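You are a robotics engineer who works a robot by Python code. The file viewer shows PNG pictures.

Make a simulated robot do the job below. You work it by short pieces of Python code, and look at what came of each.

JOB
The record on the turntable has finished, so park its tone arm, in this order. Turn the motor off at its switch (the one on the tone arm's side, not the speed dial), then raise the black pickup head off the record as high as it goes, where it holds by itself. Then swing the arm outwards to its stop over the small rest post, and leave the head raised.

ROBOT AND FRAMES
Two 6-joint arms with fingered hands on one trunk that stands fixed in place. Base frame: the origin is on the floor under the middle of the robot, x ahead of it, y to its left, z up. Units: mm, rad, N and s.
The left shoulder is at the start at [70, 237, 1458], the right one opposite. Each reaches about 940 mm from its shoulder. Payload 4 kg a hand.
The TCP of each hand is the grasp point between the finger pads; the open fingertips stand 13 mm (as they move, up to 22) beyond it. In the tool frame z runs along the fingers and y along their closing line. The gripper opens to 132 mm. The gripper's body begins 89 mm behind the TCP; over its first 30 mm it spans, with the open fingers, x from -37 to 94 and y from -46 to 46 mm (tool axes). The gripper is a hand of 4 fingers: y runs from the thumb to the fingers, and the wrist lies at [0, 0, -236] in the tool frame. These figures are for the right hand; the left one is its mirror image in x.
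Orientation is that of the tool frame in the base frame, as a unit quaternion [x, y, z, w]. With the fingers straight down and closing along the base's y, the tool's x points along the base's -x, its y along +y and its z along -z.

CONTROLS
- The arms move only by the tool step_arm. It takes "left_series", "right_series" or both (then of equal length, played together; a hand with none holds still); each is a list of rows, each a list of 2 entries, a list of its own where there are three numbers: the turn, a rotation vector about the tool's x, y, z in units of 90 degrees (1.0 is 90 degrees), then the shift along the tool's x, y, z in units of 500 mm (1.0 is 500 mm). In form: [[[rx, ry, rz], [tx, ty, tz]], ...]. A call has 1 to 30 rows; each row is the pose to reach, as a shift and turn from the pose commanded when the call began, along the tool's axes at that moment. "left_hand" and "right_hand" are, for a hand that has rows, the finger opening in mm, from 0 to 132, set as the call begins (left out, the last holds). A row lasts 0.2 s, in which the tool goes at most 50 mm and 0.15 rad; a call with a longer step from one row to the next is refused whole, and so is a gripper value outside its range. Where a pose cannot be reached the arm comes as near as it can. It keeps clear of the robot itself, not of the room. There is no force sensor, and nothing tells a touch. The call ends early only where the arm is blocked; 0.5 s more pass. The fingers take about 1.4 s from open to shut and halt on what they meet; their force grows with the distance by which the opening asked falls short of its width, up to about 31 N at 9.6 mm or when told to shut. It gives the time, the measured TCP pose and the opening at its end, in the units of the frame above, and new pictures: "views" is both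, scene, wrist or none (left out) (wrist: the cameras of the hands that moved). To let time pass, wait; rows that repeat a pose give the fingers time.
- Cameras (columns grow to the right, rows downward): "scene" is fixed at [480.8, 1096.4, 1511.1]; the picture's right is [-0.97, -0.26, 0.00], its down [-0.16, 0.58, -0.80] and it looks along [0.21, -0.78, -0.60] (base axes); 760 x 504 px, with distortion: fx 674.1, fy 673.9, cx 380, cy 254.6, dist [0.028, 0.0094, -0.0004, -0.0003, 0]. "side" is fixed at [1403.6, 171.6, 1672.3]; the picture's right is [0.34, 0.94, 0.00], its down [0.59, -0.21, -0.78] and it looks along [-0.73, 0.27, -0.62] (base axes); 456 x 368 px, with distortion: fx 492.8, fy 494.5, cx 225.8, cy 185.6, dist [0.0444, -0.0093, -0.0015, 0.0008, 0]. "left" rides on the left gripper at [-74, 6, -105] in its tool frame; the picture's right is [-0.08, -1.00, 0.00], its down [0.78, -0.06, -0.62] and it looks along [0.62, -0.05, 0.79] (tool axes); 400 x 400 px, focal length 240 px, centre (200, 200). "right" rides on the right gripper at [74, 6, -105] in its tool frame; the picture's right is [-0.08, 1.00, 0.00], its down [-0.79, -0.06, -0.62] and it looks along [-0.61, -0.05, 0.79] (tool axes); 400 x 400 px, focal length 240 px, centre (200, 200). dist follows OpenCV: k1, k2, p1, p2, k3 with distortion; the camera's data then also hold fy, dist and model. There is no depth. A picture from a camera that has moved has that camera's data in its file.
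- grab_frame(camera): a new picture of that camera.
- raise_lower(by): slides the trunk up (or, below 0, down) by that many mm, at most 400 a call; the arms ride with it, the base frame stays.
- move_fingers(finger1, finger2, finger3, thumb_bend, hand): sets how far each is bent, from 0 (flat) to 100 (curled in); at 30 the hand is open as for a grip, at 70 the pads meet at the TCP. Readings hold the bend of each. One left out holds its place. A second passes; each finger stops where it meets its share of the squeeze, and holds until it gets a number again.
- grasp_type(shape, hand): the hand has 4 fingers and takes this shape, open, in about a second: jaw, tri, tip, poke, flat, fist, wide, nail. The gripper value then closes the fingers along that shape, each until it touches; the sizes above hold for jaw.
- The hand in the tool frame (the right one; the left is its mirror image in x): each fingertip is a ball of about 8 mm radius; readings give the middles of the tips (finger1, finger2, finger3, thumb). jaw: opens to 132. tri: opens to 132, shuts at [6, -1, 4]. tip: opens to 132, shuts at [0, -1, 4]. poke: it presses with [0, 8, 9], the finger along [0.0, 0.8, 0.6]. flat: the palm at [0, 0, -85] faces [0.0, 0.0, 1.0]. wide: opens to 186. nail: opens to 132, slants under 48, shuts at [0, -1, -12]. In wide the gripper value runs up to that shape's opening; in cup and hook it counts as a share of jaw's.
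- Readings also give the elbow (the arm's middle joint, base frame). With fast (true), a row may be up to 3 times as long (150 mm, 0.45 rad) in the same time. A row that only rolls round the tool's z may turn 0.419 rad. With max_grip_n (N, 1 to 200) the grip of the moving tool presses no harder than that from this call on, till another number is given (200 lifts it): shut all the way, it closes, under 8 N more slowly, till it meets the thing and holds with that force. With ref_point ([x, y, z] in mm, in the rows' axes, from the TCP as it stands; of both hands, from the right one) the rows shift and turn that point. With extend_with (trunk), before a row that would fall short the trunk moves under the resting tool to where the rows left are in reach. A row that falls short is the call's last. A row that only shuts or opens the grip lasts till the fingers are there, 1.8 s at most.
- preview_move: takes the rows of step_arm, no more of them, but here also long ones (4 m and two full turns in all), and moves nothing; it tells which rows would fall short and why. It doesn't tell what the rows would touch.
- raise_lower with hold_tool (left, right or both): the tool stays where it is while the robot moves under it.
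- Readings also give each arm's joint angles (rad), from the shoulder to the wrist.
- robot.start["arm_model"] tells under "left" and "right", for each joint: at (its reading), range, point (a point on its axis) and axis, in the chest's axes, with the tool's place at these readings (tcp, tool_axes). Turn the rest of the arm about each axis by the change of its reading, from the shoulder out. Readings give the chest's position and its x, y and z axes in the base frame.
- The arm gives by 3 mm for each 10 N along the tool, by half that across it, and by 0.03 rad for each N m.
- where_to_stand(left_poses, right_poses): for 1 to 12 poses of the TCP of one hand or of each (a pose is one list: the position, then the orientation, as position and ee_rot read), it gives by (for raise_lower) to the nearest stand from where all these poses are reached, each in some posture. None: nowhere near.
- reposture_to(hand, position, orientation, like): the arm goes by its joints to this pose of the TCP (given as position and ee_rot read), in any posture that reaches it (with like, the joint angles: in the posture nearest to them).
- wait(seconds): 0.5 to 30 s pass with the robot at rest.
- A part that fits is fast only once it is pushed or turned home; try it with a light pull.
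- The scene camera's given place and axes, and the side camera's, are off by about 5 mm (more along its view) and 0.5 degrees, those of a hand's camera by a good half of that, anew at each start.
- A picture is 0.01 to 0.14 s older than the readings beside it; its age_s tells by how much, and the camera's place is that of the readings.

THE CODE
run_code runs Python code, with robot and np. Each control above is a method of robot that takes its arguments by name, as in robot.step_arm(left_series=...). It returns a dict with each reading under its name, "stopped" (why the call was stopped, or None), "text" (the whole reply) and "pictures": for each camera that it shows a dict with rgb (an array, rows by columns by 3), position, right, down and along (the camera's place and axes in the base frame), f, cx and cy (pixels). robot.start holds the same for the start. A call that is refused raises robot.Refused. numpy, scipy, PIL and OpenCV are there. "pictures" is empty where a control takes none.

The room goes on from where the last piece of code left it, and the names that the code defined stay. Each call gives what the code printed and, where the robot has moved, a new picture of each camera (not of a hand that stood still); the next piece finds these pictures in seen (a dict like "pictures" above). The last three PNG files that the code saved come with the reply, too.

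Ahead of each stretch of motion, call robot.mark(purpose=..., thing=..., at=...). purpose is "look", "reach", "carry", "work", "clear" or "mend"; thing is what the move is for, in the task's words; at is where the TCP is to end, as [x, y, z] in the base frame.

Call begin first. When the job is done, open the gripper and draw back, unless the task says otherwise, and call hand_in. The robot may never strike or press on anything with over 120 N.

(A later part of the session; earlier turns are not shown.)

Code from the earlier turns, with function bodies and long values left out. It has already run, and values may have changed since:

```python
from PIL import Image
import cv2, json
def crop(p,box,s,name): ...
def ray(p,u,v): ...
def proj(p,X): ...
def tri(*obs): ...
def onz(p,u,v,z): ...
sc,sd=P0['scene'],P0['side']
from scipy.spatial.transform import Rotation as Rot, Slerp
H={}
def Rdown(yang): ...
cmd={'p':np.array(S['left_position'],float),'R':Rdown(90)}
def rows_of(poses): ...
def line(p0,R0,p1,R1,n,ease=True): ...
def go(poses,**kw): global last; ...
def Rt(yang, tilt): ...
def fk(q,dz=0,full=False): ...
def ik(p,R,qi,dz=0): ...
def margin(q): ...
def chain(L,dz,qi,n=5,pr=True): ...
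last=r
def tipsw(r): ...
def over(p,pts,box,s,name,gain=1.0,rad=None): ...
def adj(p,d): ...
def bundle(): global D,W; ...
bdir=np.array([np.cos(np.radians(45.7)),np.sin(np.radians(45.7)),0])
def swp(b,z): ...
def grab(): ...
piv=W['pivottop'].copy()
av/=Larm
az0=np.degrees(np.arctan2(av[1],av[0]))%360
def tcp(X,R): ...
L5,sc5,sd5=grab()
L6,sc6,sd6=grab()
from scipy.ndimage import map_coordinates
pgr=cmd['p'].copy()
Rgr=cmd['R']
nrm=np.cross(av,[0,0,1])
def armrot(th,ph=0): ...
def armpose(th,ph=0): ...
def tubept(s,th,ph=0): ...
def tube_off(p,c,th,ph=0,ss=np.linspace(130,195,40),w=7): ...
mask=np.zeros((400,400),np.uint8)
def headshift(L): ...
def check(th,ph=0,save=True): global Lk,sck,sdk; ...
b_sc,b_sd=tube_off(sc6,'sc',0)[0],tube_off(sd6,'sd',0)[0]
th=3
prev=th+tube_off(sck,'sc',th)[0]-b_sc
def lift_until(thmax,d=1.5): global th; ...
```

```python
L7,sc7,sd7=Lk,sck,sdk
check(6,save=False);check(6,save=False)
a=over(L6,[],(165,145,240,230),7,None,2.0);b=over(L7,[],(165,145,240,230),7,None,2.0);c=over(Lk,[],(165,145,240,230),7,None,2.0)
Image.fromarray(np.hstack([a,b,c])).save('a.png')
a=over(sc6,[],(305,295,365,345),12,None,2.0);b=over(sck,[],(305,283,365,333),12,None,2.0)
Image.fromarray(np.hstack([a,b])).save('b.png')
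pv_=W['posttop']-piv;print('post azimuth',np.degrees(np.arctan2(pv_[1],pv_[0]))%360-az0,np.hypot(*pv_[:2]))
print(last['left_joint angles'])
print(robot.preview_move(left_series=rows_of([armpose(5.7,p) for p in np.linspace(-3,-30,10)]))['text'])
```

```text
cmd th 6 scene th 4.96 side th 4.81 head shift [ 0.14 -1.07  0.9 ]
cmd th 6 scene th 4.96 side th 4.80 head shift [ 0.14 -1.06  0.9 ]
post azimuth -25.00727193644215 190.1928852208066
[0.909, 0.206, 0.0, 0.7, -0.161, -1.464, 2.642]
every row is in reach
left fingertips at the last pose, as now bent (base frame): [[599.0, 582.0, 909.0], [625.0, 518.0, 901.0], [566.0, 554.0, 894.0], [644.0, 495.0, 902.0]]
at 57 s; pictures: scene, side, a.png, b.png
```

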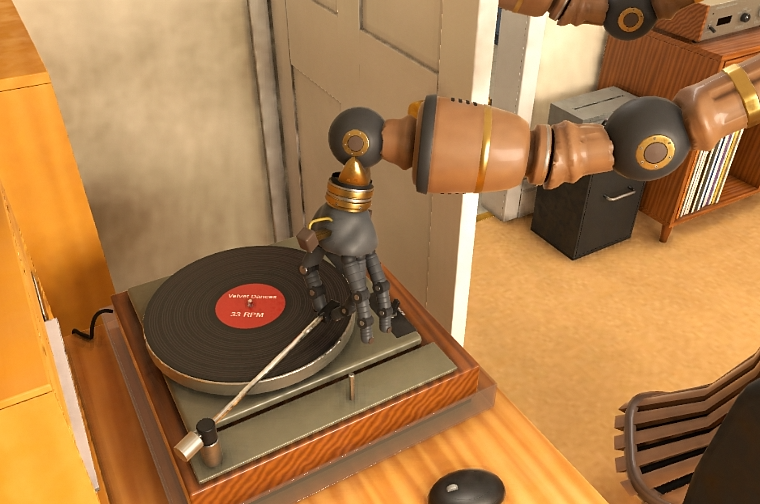

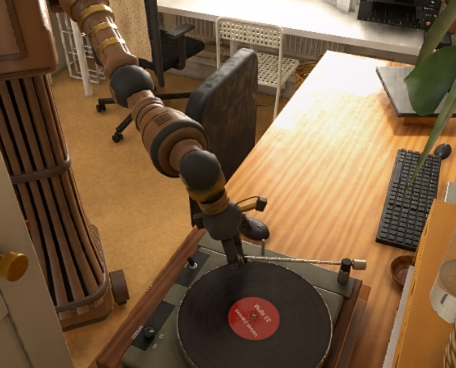

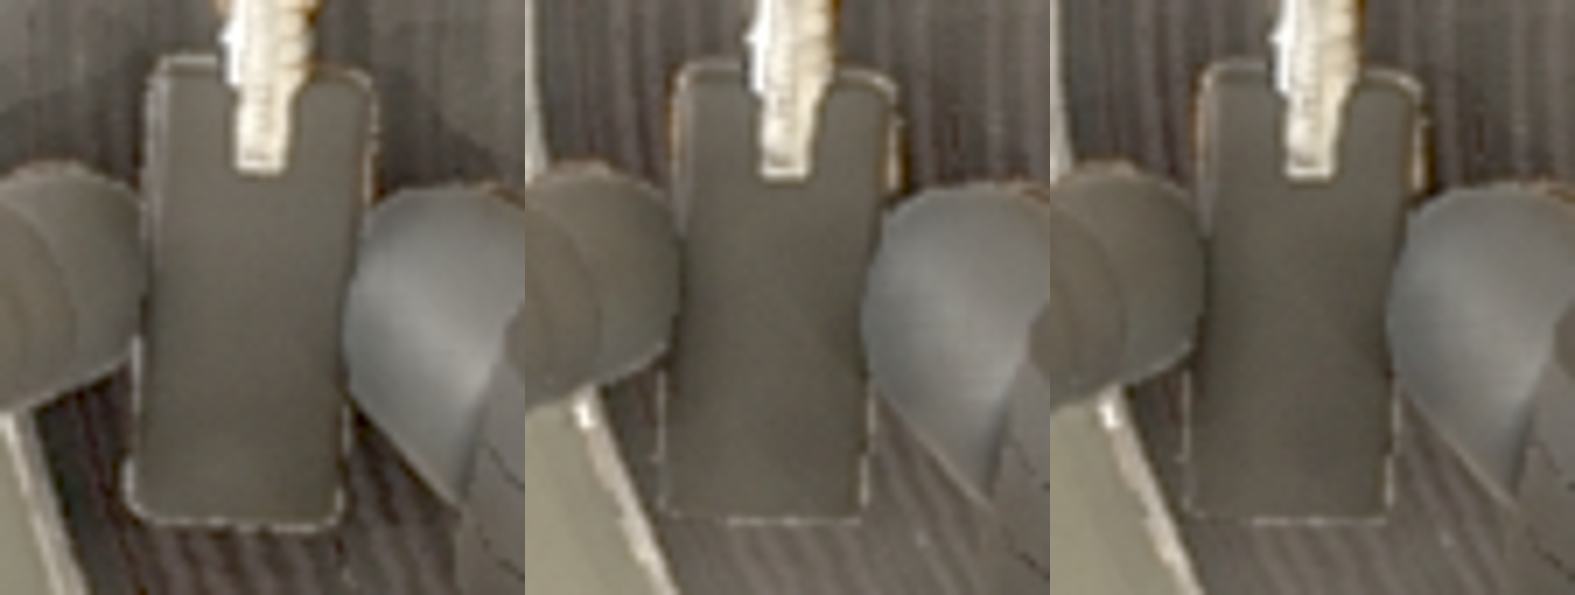

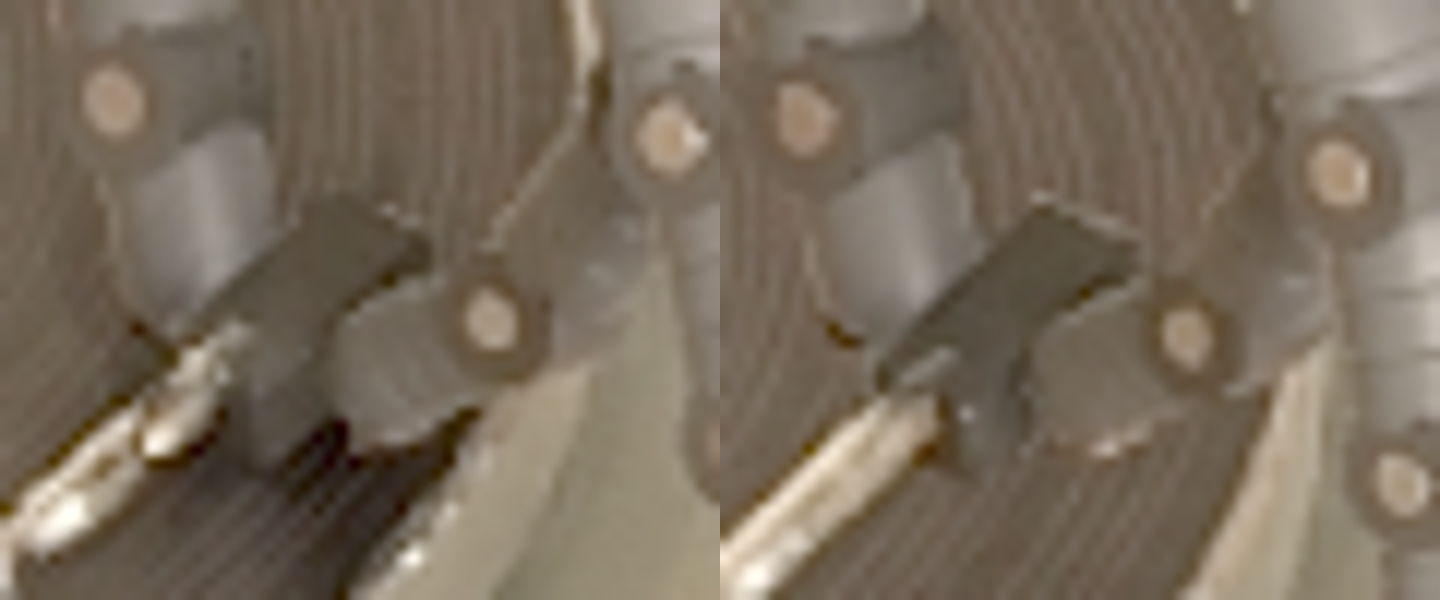

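```python
robot.mark(purpose='work',thing='tone arm',at=list(map(float,armpose(5.7,-25.5)[0])))
phs=[-.7,-2.2,-4.4,-7,-9.8,-12.6,-15.4,-18,-20.3,-22.2,-23.6,-24.6,-25]
r=go([armpose(5.7 if i else 5.8,p) for i,p in enumerate(phs)])
def look(th,ph):
    global Lk,sck,sdk
    Lk,sck,sdk=grab();print('head shift',headshift(Lk))
    over(Lk,[],(120,60,280,240),6,'a.png',1.8)
    P=[tubept(s,th,ph) for s in (0,50,100,150,190)]
    over(adj(sck,D['sc']),P,(165,310,425,480),5,'b.png',1.3)
    over(adj(sdk,D['sd']),P,(210,195,380,295),7,'c.png',1.3)
look(5.4,-25)
```

```text
stopped None cmd [645.96 492.45 905.47] meas [646.2, 491.7, 904.8] [-0.378, 0.91, 0.065, 0.154] w 10.8 tips [[-23.1, 78.5, 4.1], [0.0, 13.0, 4.6], [23.1, 77.4, 3.2], [-0.6, -17.4, 3.9]]
head shift [ -0.89 -10.     0.65]
at 60 s; pictures: scene, left, side, a.png, b.png, c.png
```

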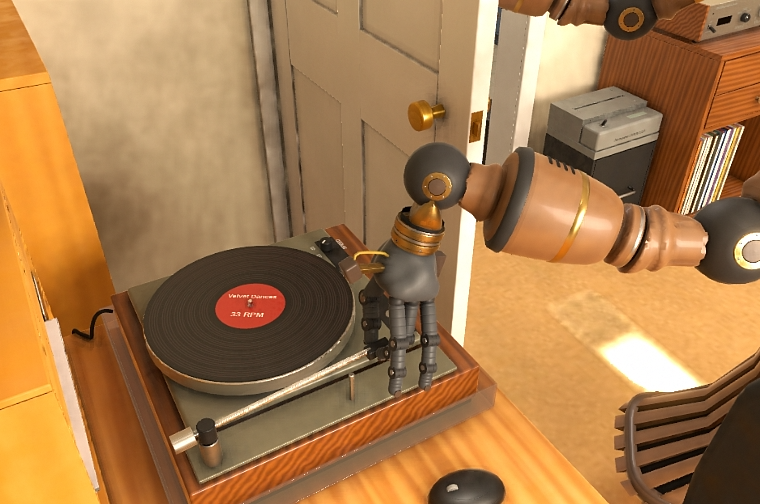

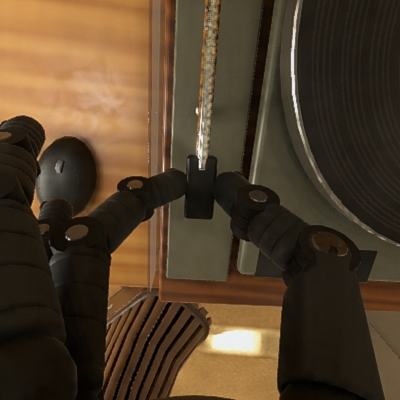

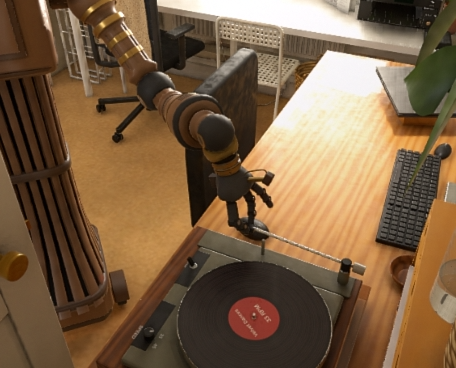

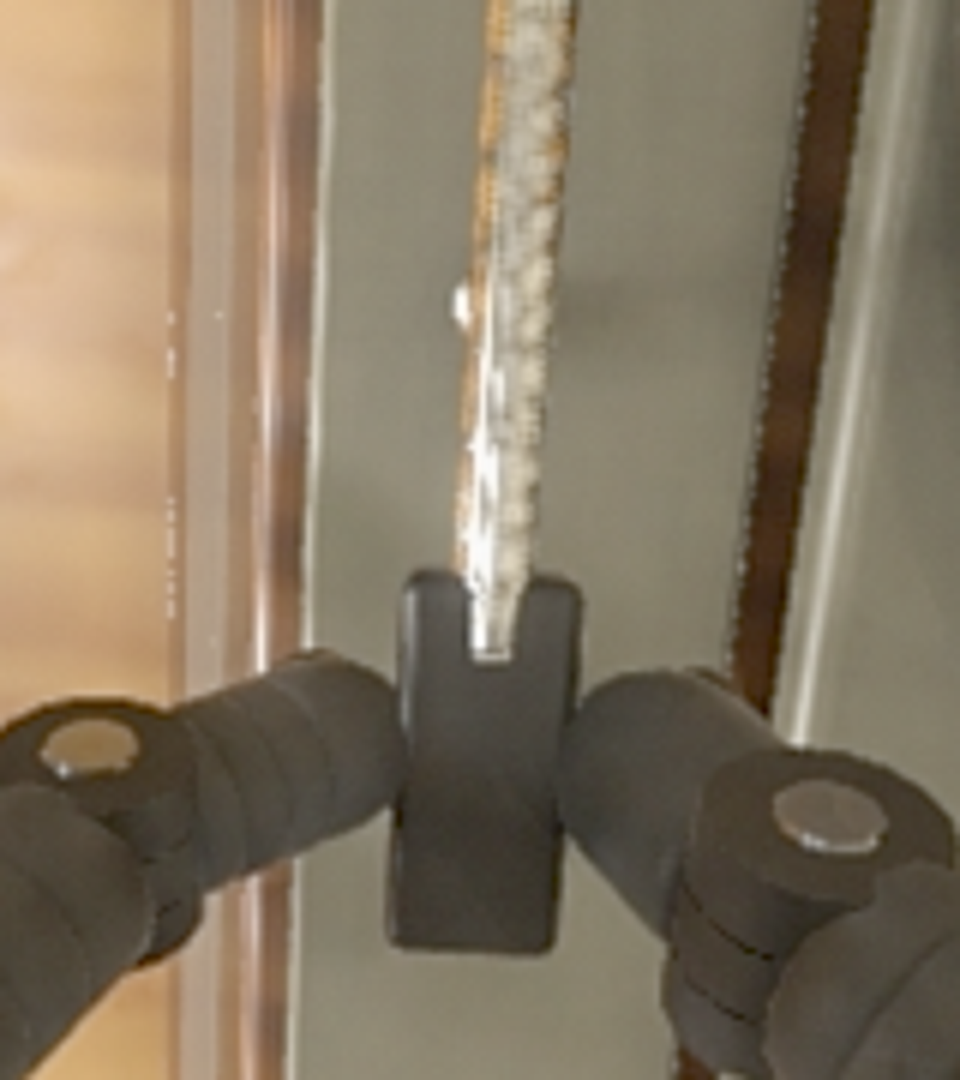

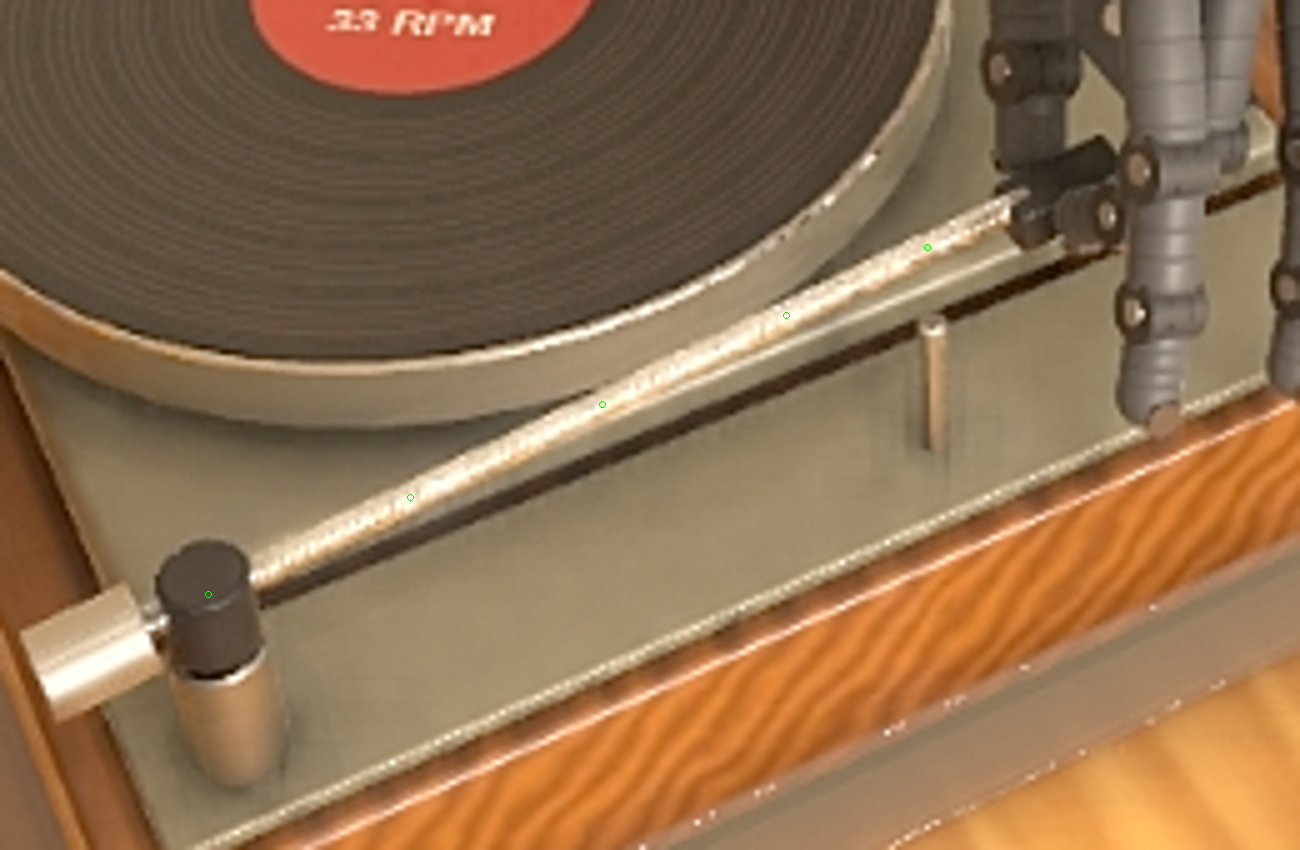

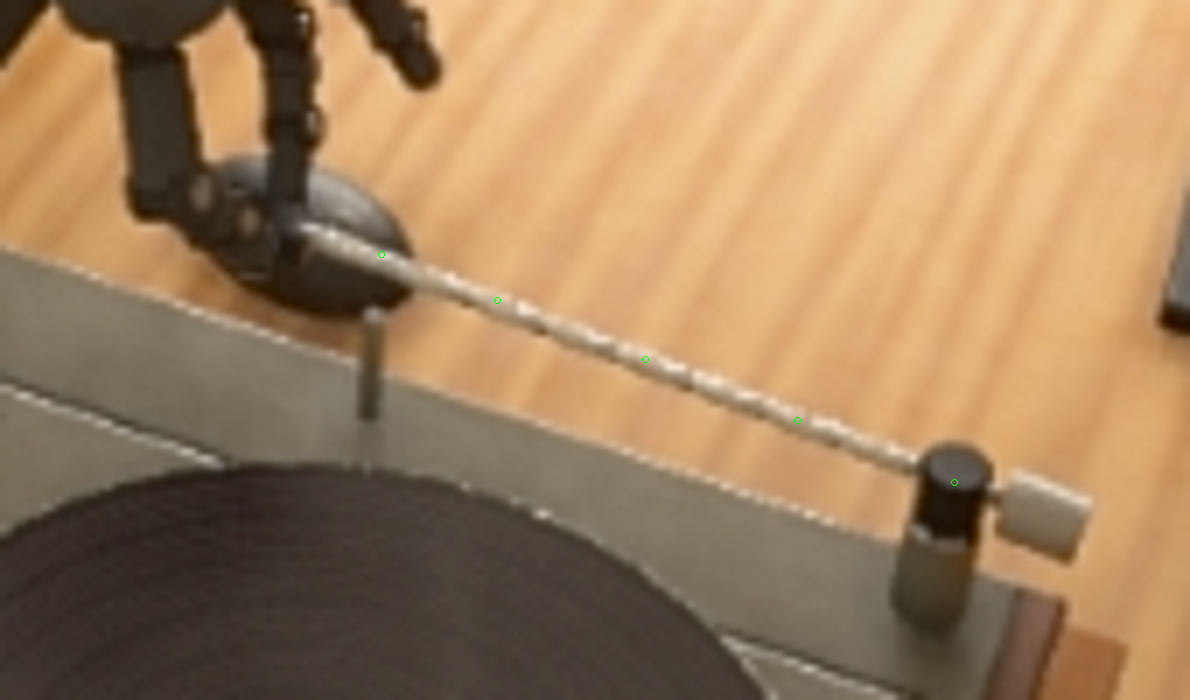

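```python
L8,sc8,sd8=Lk,sck,sdk
r=go([armpose(5.7,p) for p in (-25.5,-26.0,-26.2)])
look(5.4,-25)
def prof(p,c,th,ph,ss,w=7):
    pa=adj(p,D[c]);g=p['rgb'].astype(float)[...,2];V=[];K=[]
    for s in ss:
        u=proj(pa,tubept(s,th,ph));t=proj(pa,tubept(s+5,th,ph))-u;t/=np.linalg.norm(t);n=np.array([-t[1],t[0]])
        K.append([(proj(pa,tubept(s,th+1,ph))-u)@n,(proj(pa,tubept(s,th,ph+1))-u)@n])
        a=np.linspace(-w,w,141);V.append(map_coordinates(g,[(u[1]+a*n[1]),(u[0]+a*n[0])],order=1))
    v=np.mean(V,0);h=(v.max()+np.median(np.r_[v[:15],v[-15:]]))/2;i=v.argmax();l=r_=i
    while l>0 and v[l]>h:l-=1
    while r_<140 and v[r_]>h:r_+=1
    return (a[l]+a[r_])/2,np.mean(K,0)
def angles(sc_,sd_,th=5.4,ph=-25):
    a,Ka=prof(sc_,'sc',th,ph,np.linspace(150,200,40));b,Kb=prof(sd_,'sd',th,ph,np.linspace(185,203,20))
    return np.array([th,ph])+np.linalg.solve(np.array([Ka,Kb]),[a,b]),a,b
print(angles(sc8,sd8),angles(sck,sdk))
```

```text
stopped None cmd [642.57 495.9  905.47] meas [645.0, 494.4, 905.9] [-0.369, 0.915, 0.061, 0.154] w 10.5 tips [[-23.1, 78.5, 4.1], [0.1, 11.2, 4.7], [23.1, 77.4, 3.2], [0.1, -18.1, 3.6]]
head shift [  2.37 -10.     0.64]
(array([  5.25, -24.73]), np.float64(-0.24999999999999956), np.float64(-0.44999999999999973)) (array([  5.25, -25.06]), np.float64(0.3500000000000001), np.float64(-0.10000000000000009))
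at 61 s; pictures: scene, side, a.png, b.png, c.png
```

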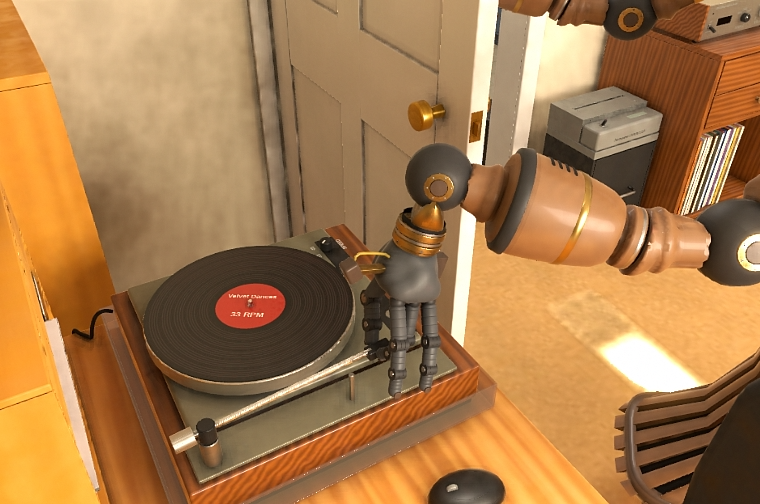

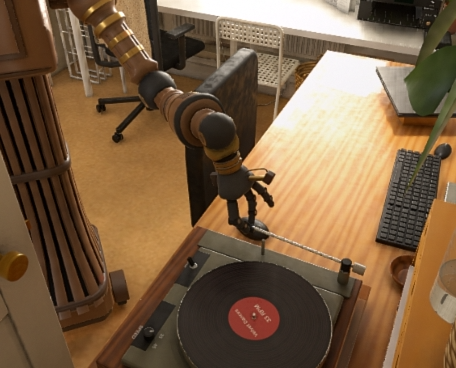

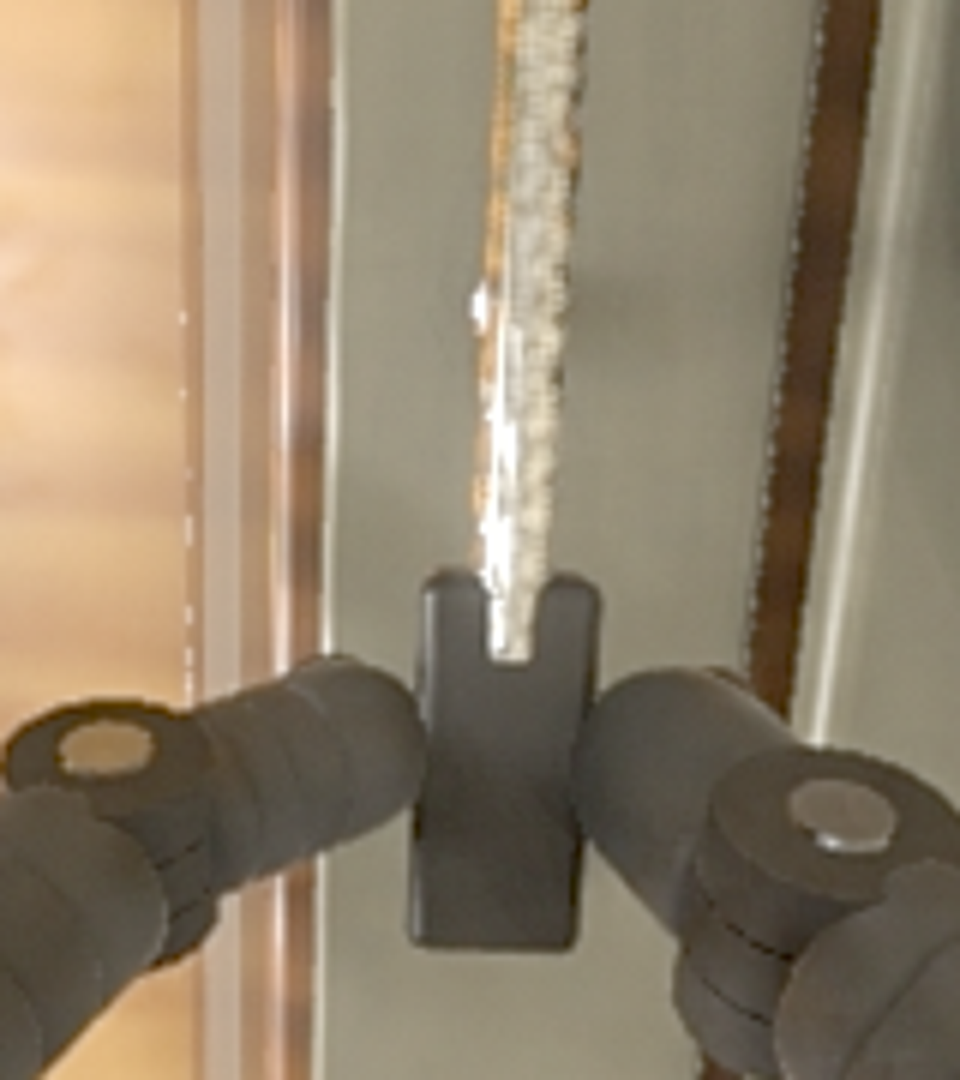

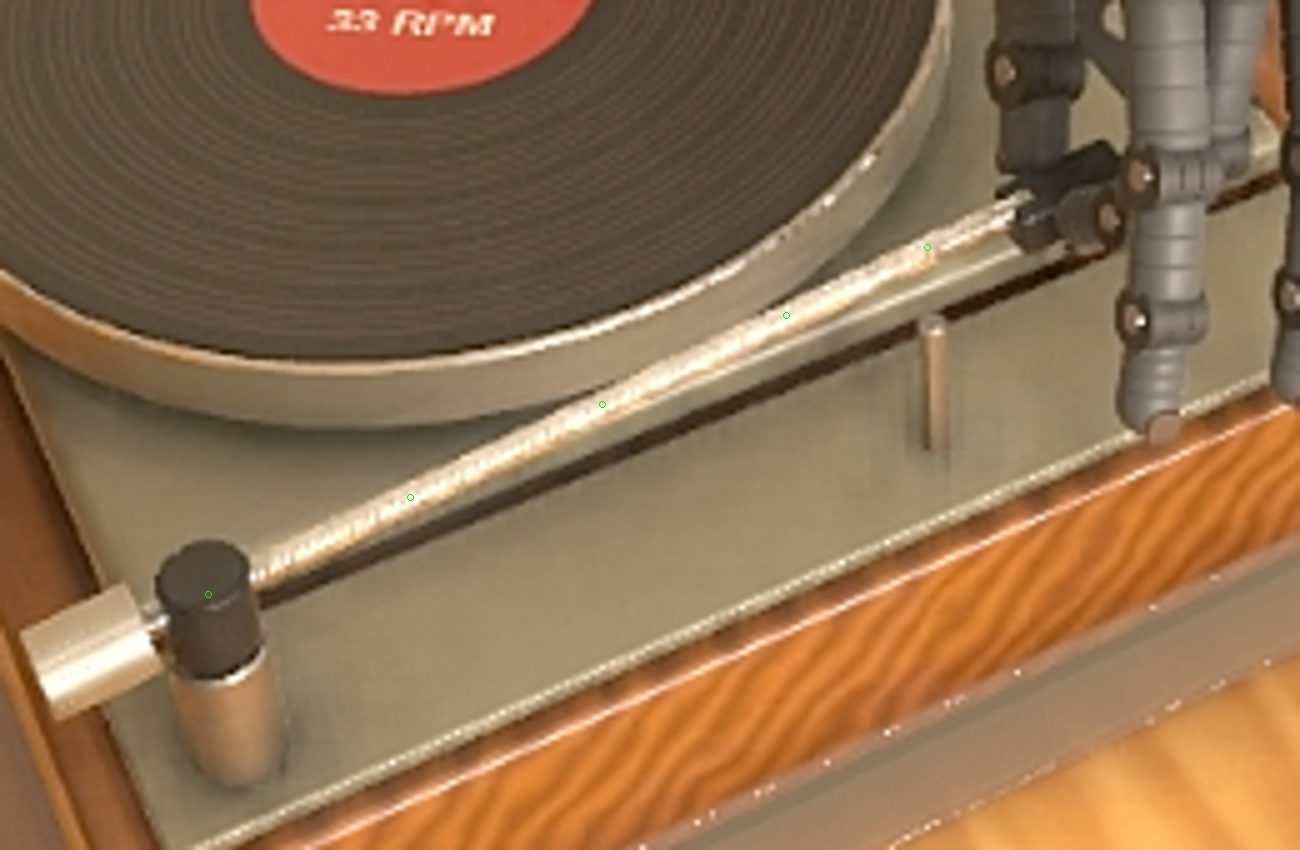

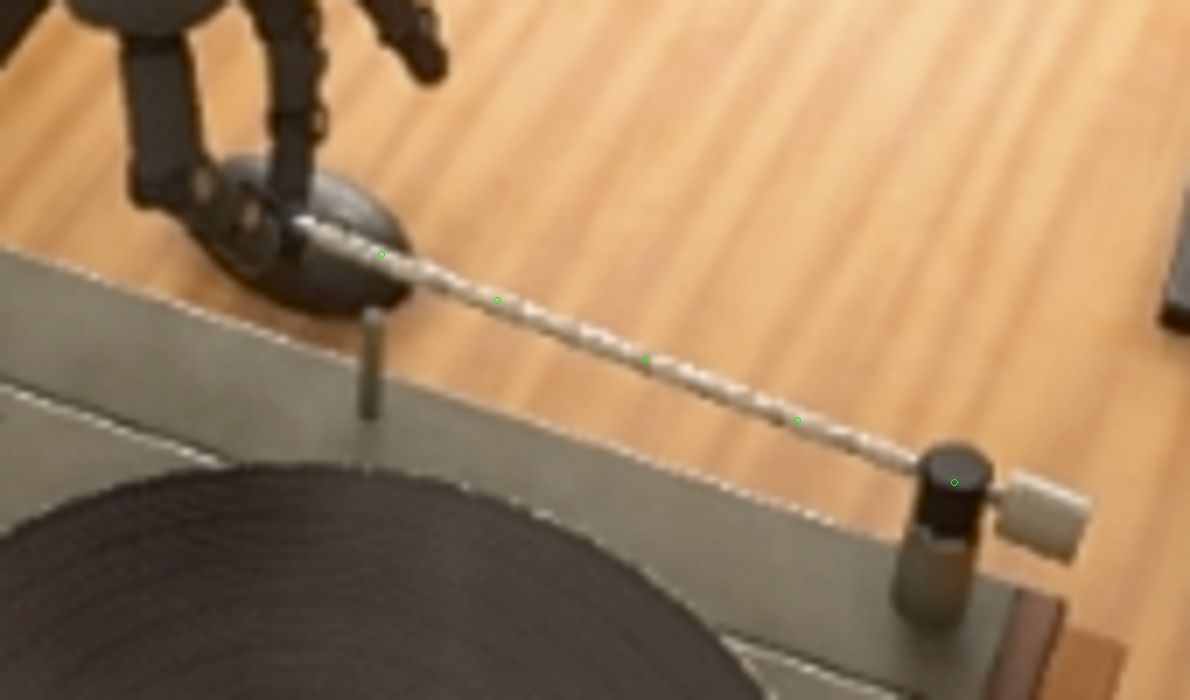

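```python
L9,sc9,sd9=Lk,sck,sdk
away=cmd['p']+[0,0,110]-bdir*70
robot.mark(purpose='clear',thing='tone arm',at=list(map(float,away)))
r=go([(cmd['p'].copy(),cmd['R'])],left_hand=45)
look(5.4,-25);print(angles(sck,sdk))
```

```text
stopped None cmd [642.57 495.9  905.47] meas [642.9, 494.8, 906.3] [-0.369, 0.914, 0.062, 0.155] w 46.0 tips [[-23.1, 96.2, -6.1], [0.0, 31.3, 4.8], [23.3, 99.2, -8.6], [0.2, -31.2, 3.2]]
head shift [  8.73 -10.     0.64]
(array([  5.26, -25.09]), np.float64(0.40000000000000036), np.float64(-0.04999999999999982))
at 62 s; pictures: scene, left, side, a.png, b.png, c.png
```

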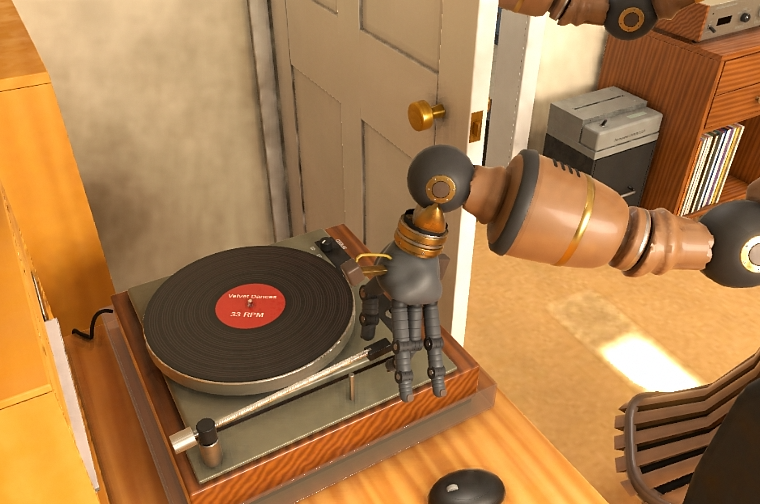

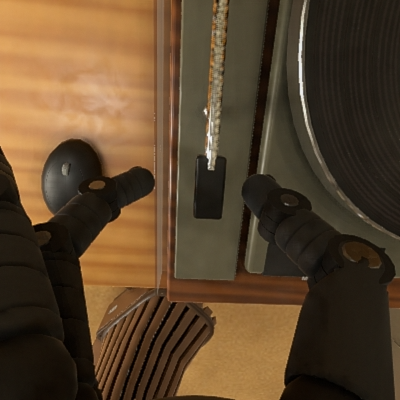

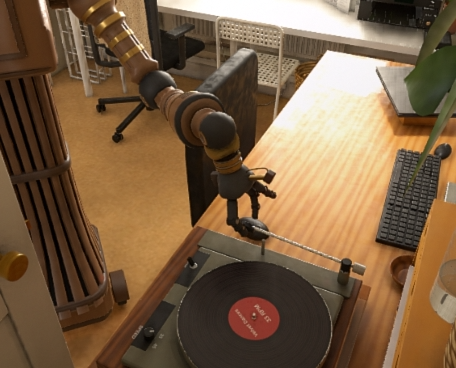

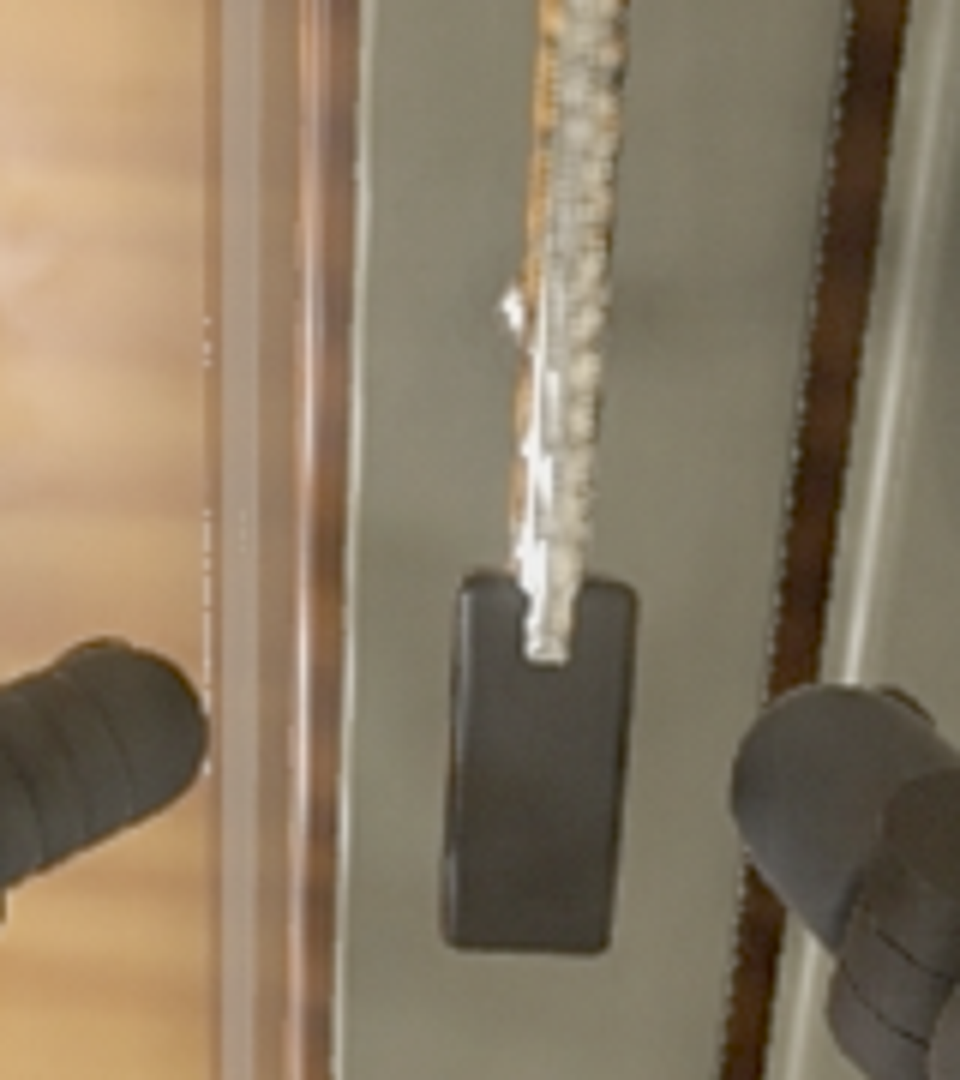

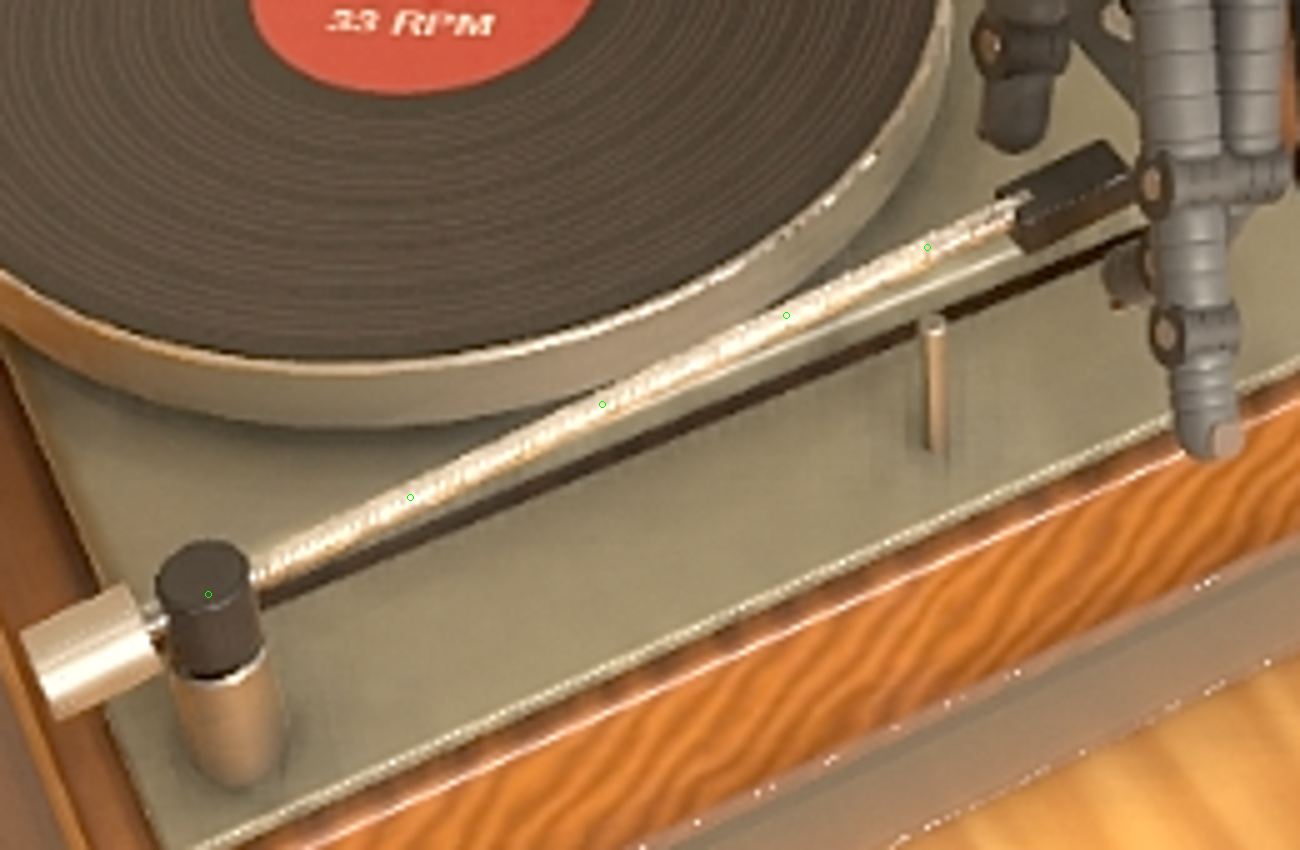

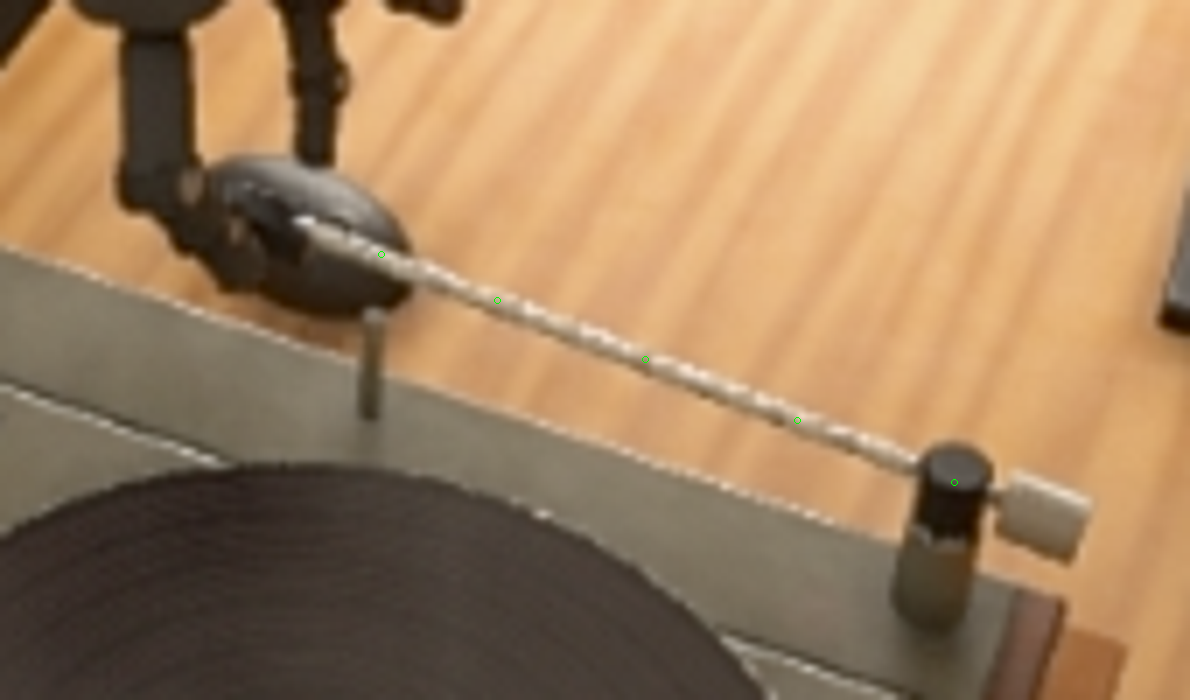

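```python
def ang2(sc_,sd_,th,ph,ss):
    a,Ka=prof(sc_,'sc',th,ph,ss);b,Kb=prof(sd_,'sd',th,ph,ss)
    return np.array([th,ph])+np.linalg.solve(np.array([Ka,Kb]),[a,b])
ss=np.linspace(170,200,30)
print('down',ang2(sc6,sd6,0.5,0,ss),'top stop',ang2(sc7,sd7,5.4,0,ss),'now',ang2(sck,sdk,5.4,-25,np.linspace(185,203,30)))
# head top corners, expected at 4.9 deg
Q=armrot(4.9,-25.05);HH=[piv+Q.apply(W[k]-piv) for k in H]
Q7=armrot(4.9,0);H7=[piv+Q7.apply(W[k]-piv) for k in H]
a=over(adj(sc7,D['sc']),H7,(305,285,365,335),12,None,1.8);b=over(adj(sck,D['sc']),HH,(350,325,410,375),12,None,1.8)
Image.fromarray(np.hstack([a,b])).save('a.png')
ps=line(cmd['p'],cmd['R'],away,cmd['R'],7);print(robot.preview_move(left_series=rows_of(ps))['text'])
```

```text
down [ 0.65 -0.08] top stop [ 5.67 -0.06] now [  5.31 -25.09]
every row is in reach
left fingertips at the last pose, as now bent (base frame): [[541.0, 528.0, 1029.0], [573.0, 469.0, 1011.0], [507.0, 500.0, 1016.0], [617.0, 423.0, 1013.0]]
at 62 s; pictures: scene, side, a.png
```

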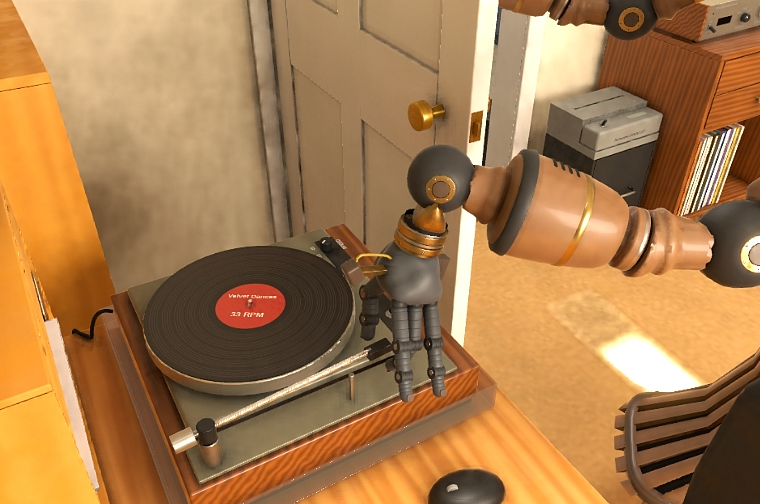

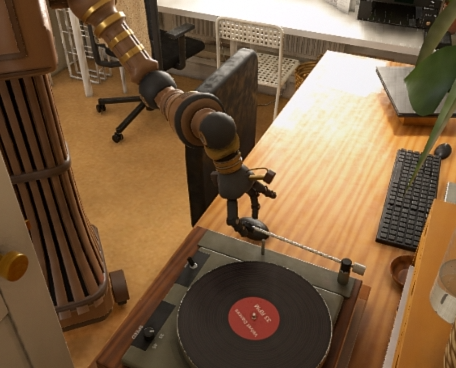

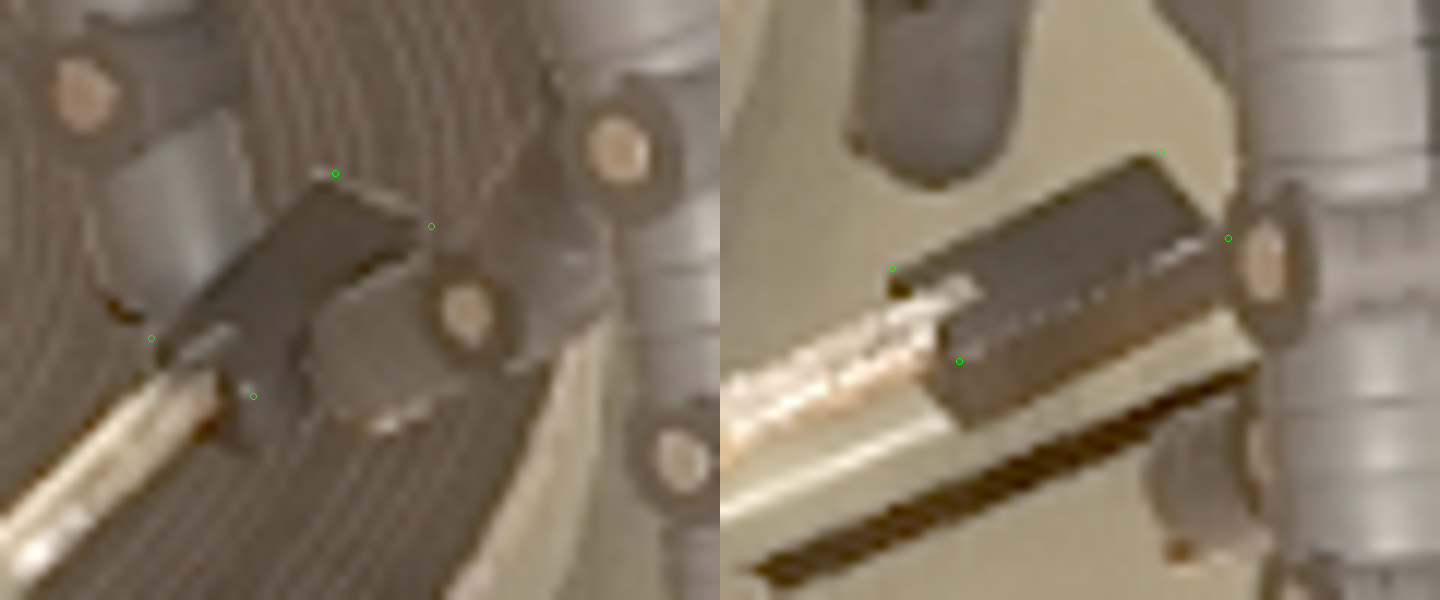

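```python
r=go(ps,left_hand=132,max_grip_n=200)
robot.wait(seconds=2)
look(5.4,-25);print(angles(sck,sdk))
im1=sck['rgb'].astype(float);im2=robot.grab_frame(camera='scene')['pictures']['scene']['rgb'].astype(float)
print('label change',np.abs(im1-im2)[285:330,215:287].mean(), 'vs at grasp',np.abs(sc5['rgb']-im2)[285:330,215:287].mean())
a=over(sc,[],(110,210,510,504),2,None);b=over(sck,[],(110,210,510,504),2,None)
Image.fromarray(np.hstack([a,b])).save('a.png')
a=over(sc,[],(300,225,430,345),6,None,1.5);b=over(sck,[],(300,225,430,345),6,None,1.5)
Image.fromarray(np.hstack([a,b])).save('b.png')
over(Lk,[],(0,0,400,400),2.5,'c.png',1.5)
```

```text
stopped None cmd [ 593.68  445.8  1015.47] meas [591.3, 447.1, 1014.2] [-0.37, 0.914, 0.063, 0.155] w 131.7 tips [[-22.8, 102.2, -12.4], [0.0, 73.7, 4.7], [22.6, 102.8, -12.5], [-0.1, -76.1, 4.5]]
head shift [  5.39 -10.     0.16]
(array([  5.29, -25.15]), np.float64(0.45000000000000107), np.float64(0.05000000000000071))
label change 0.8631687242798354 vs at grasp 3.952880658436214
at 66 s; pictures: scene, left, side, a.png, b.png, c.png
```

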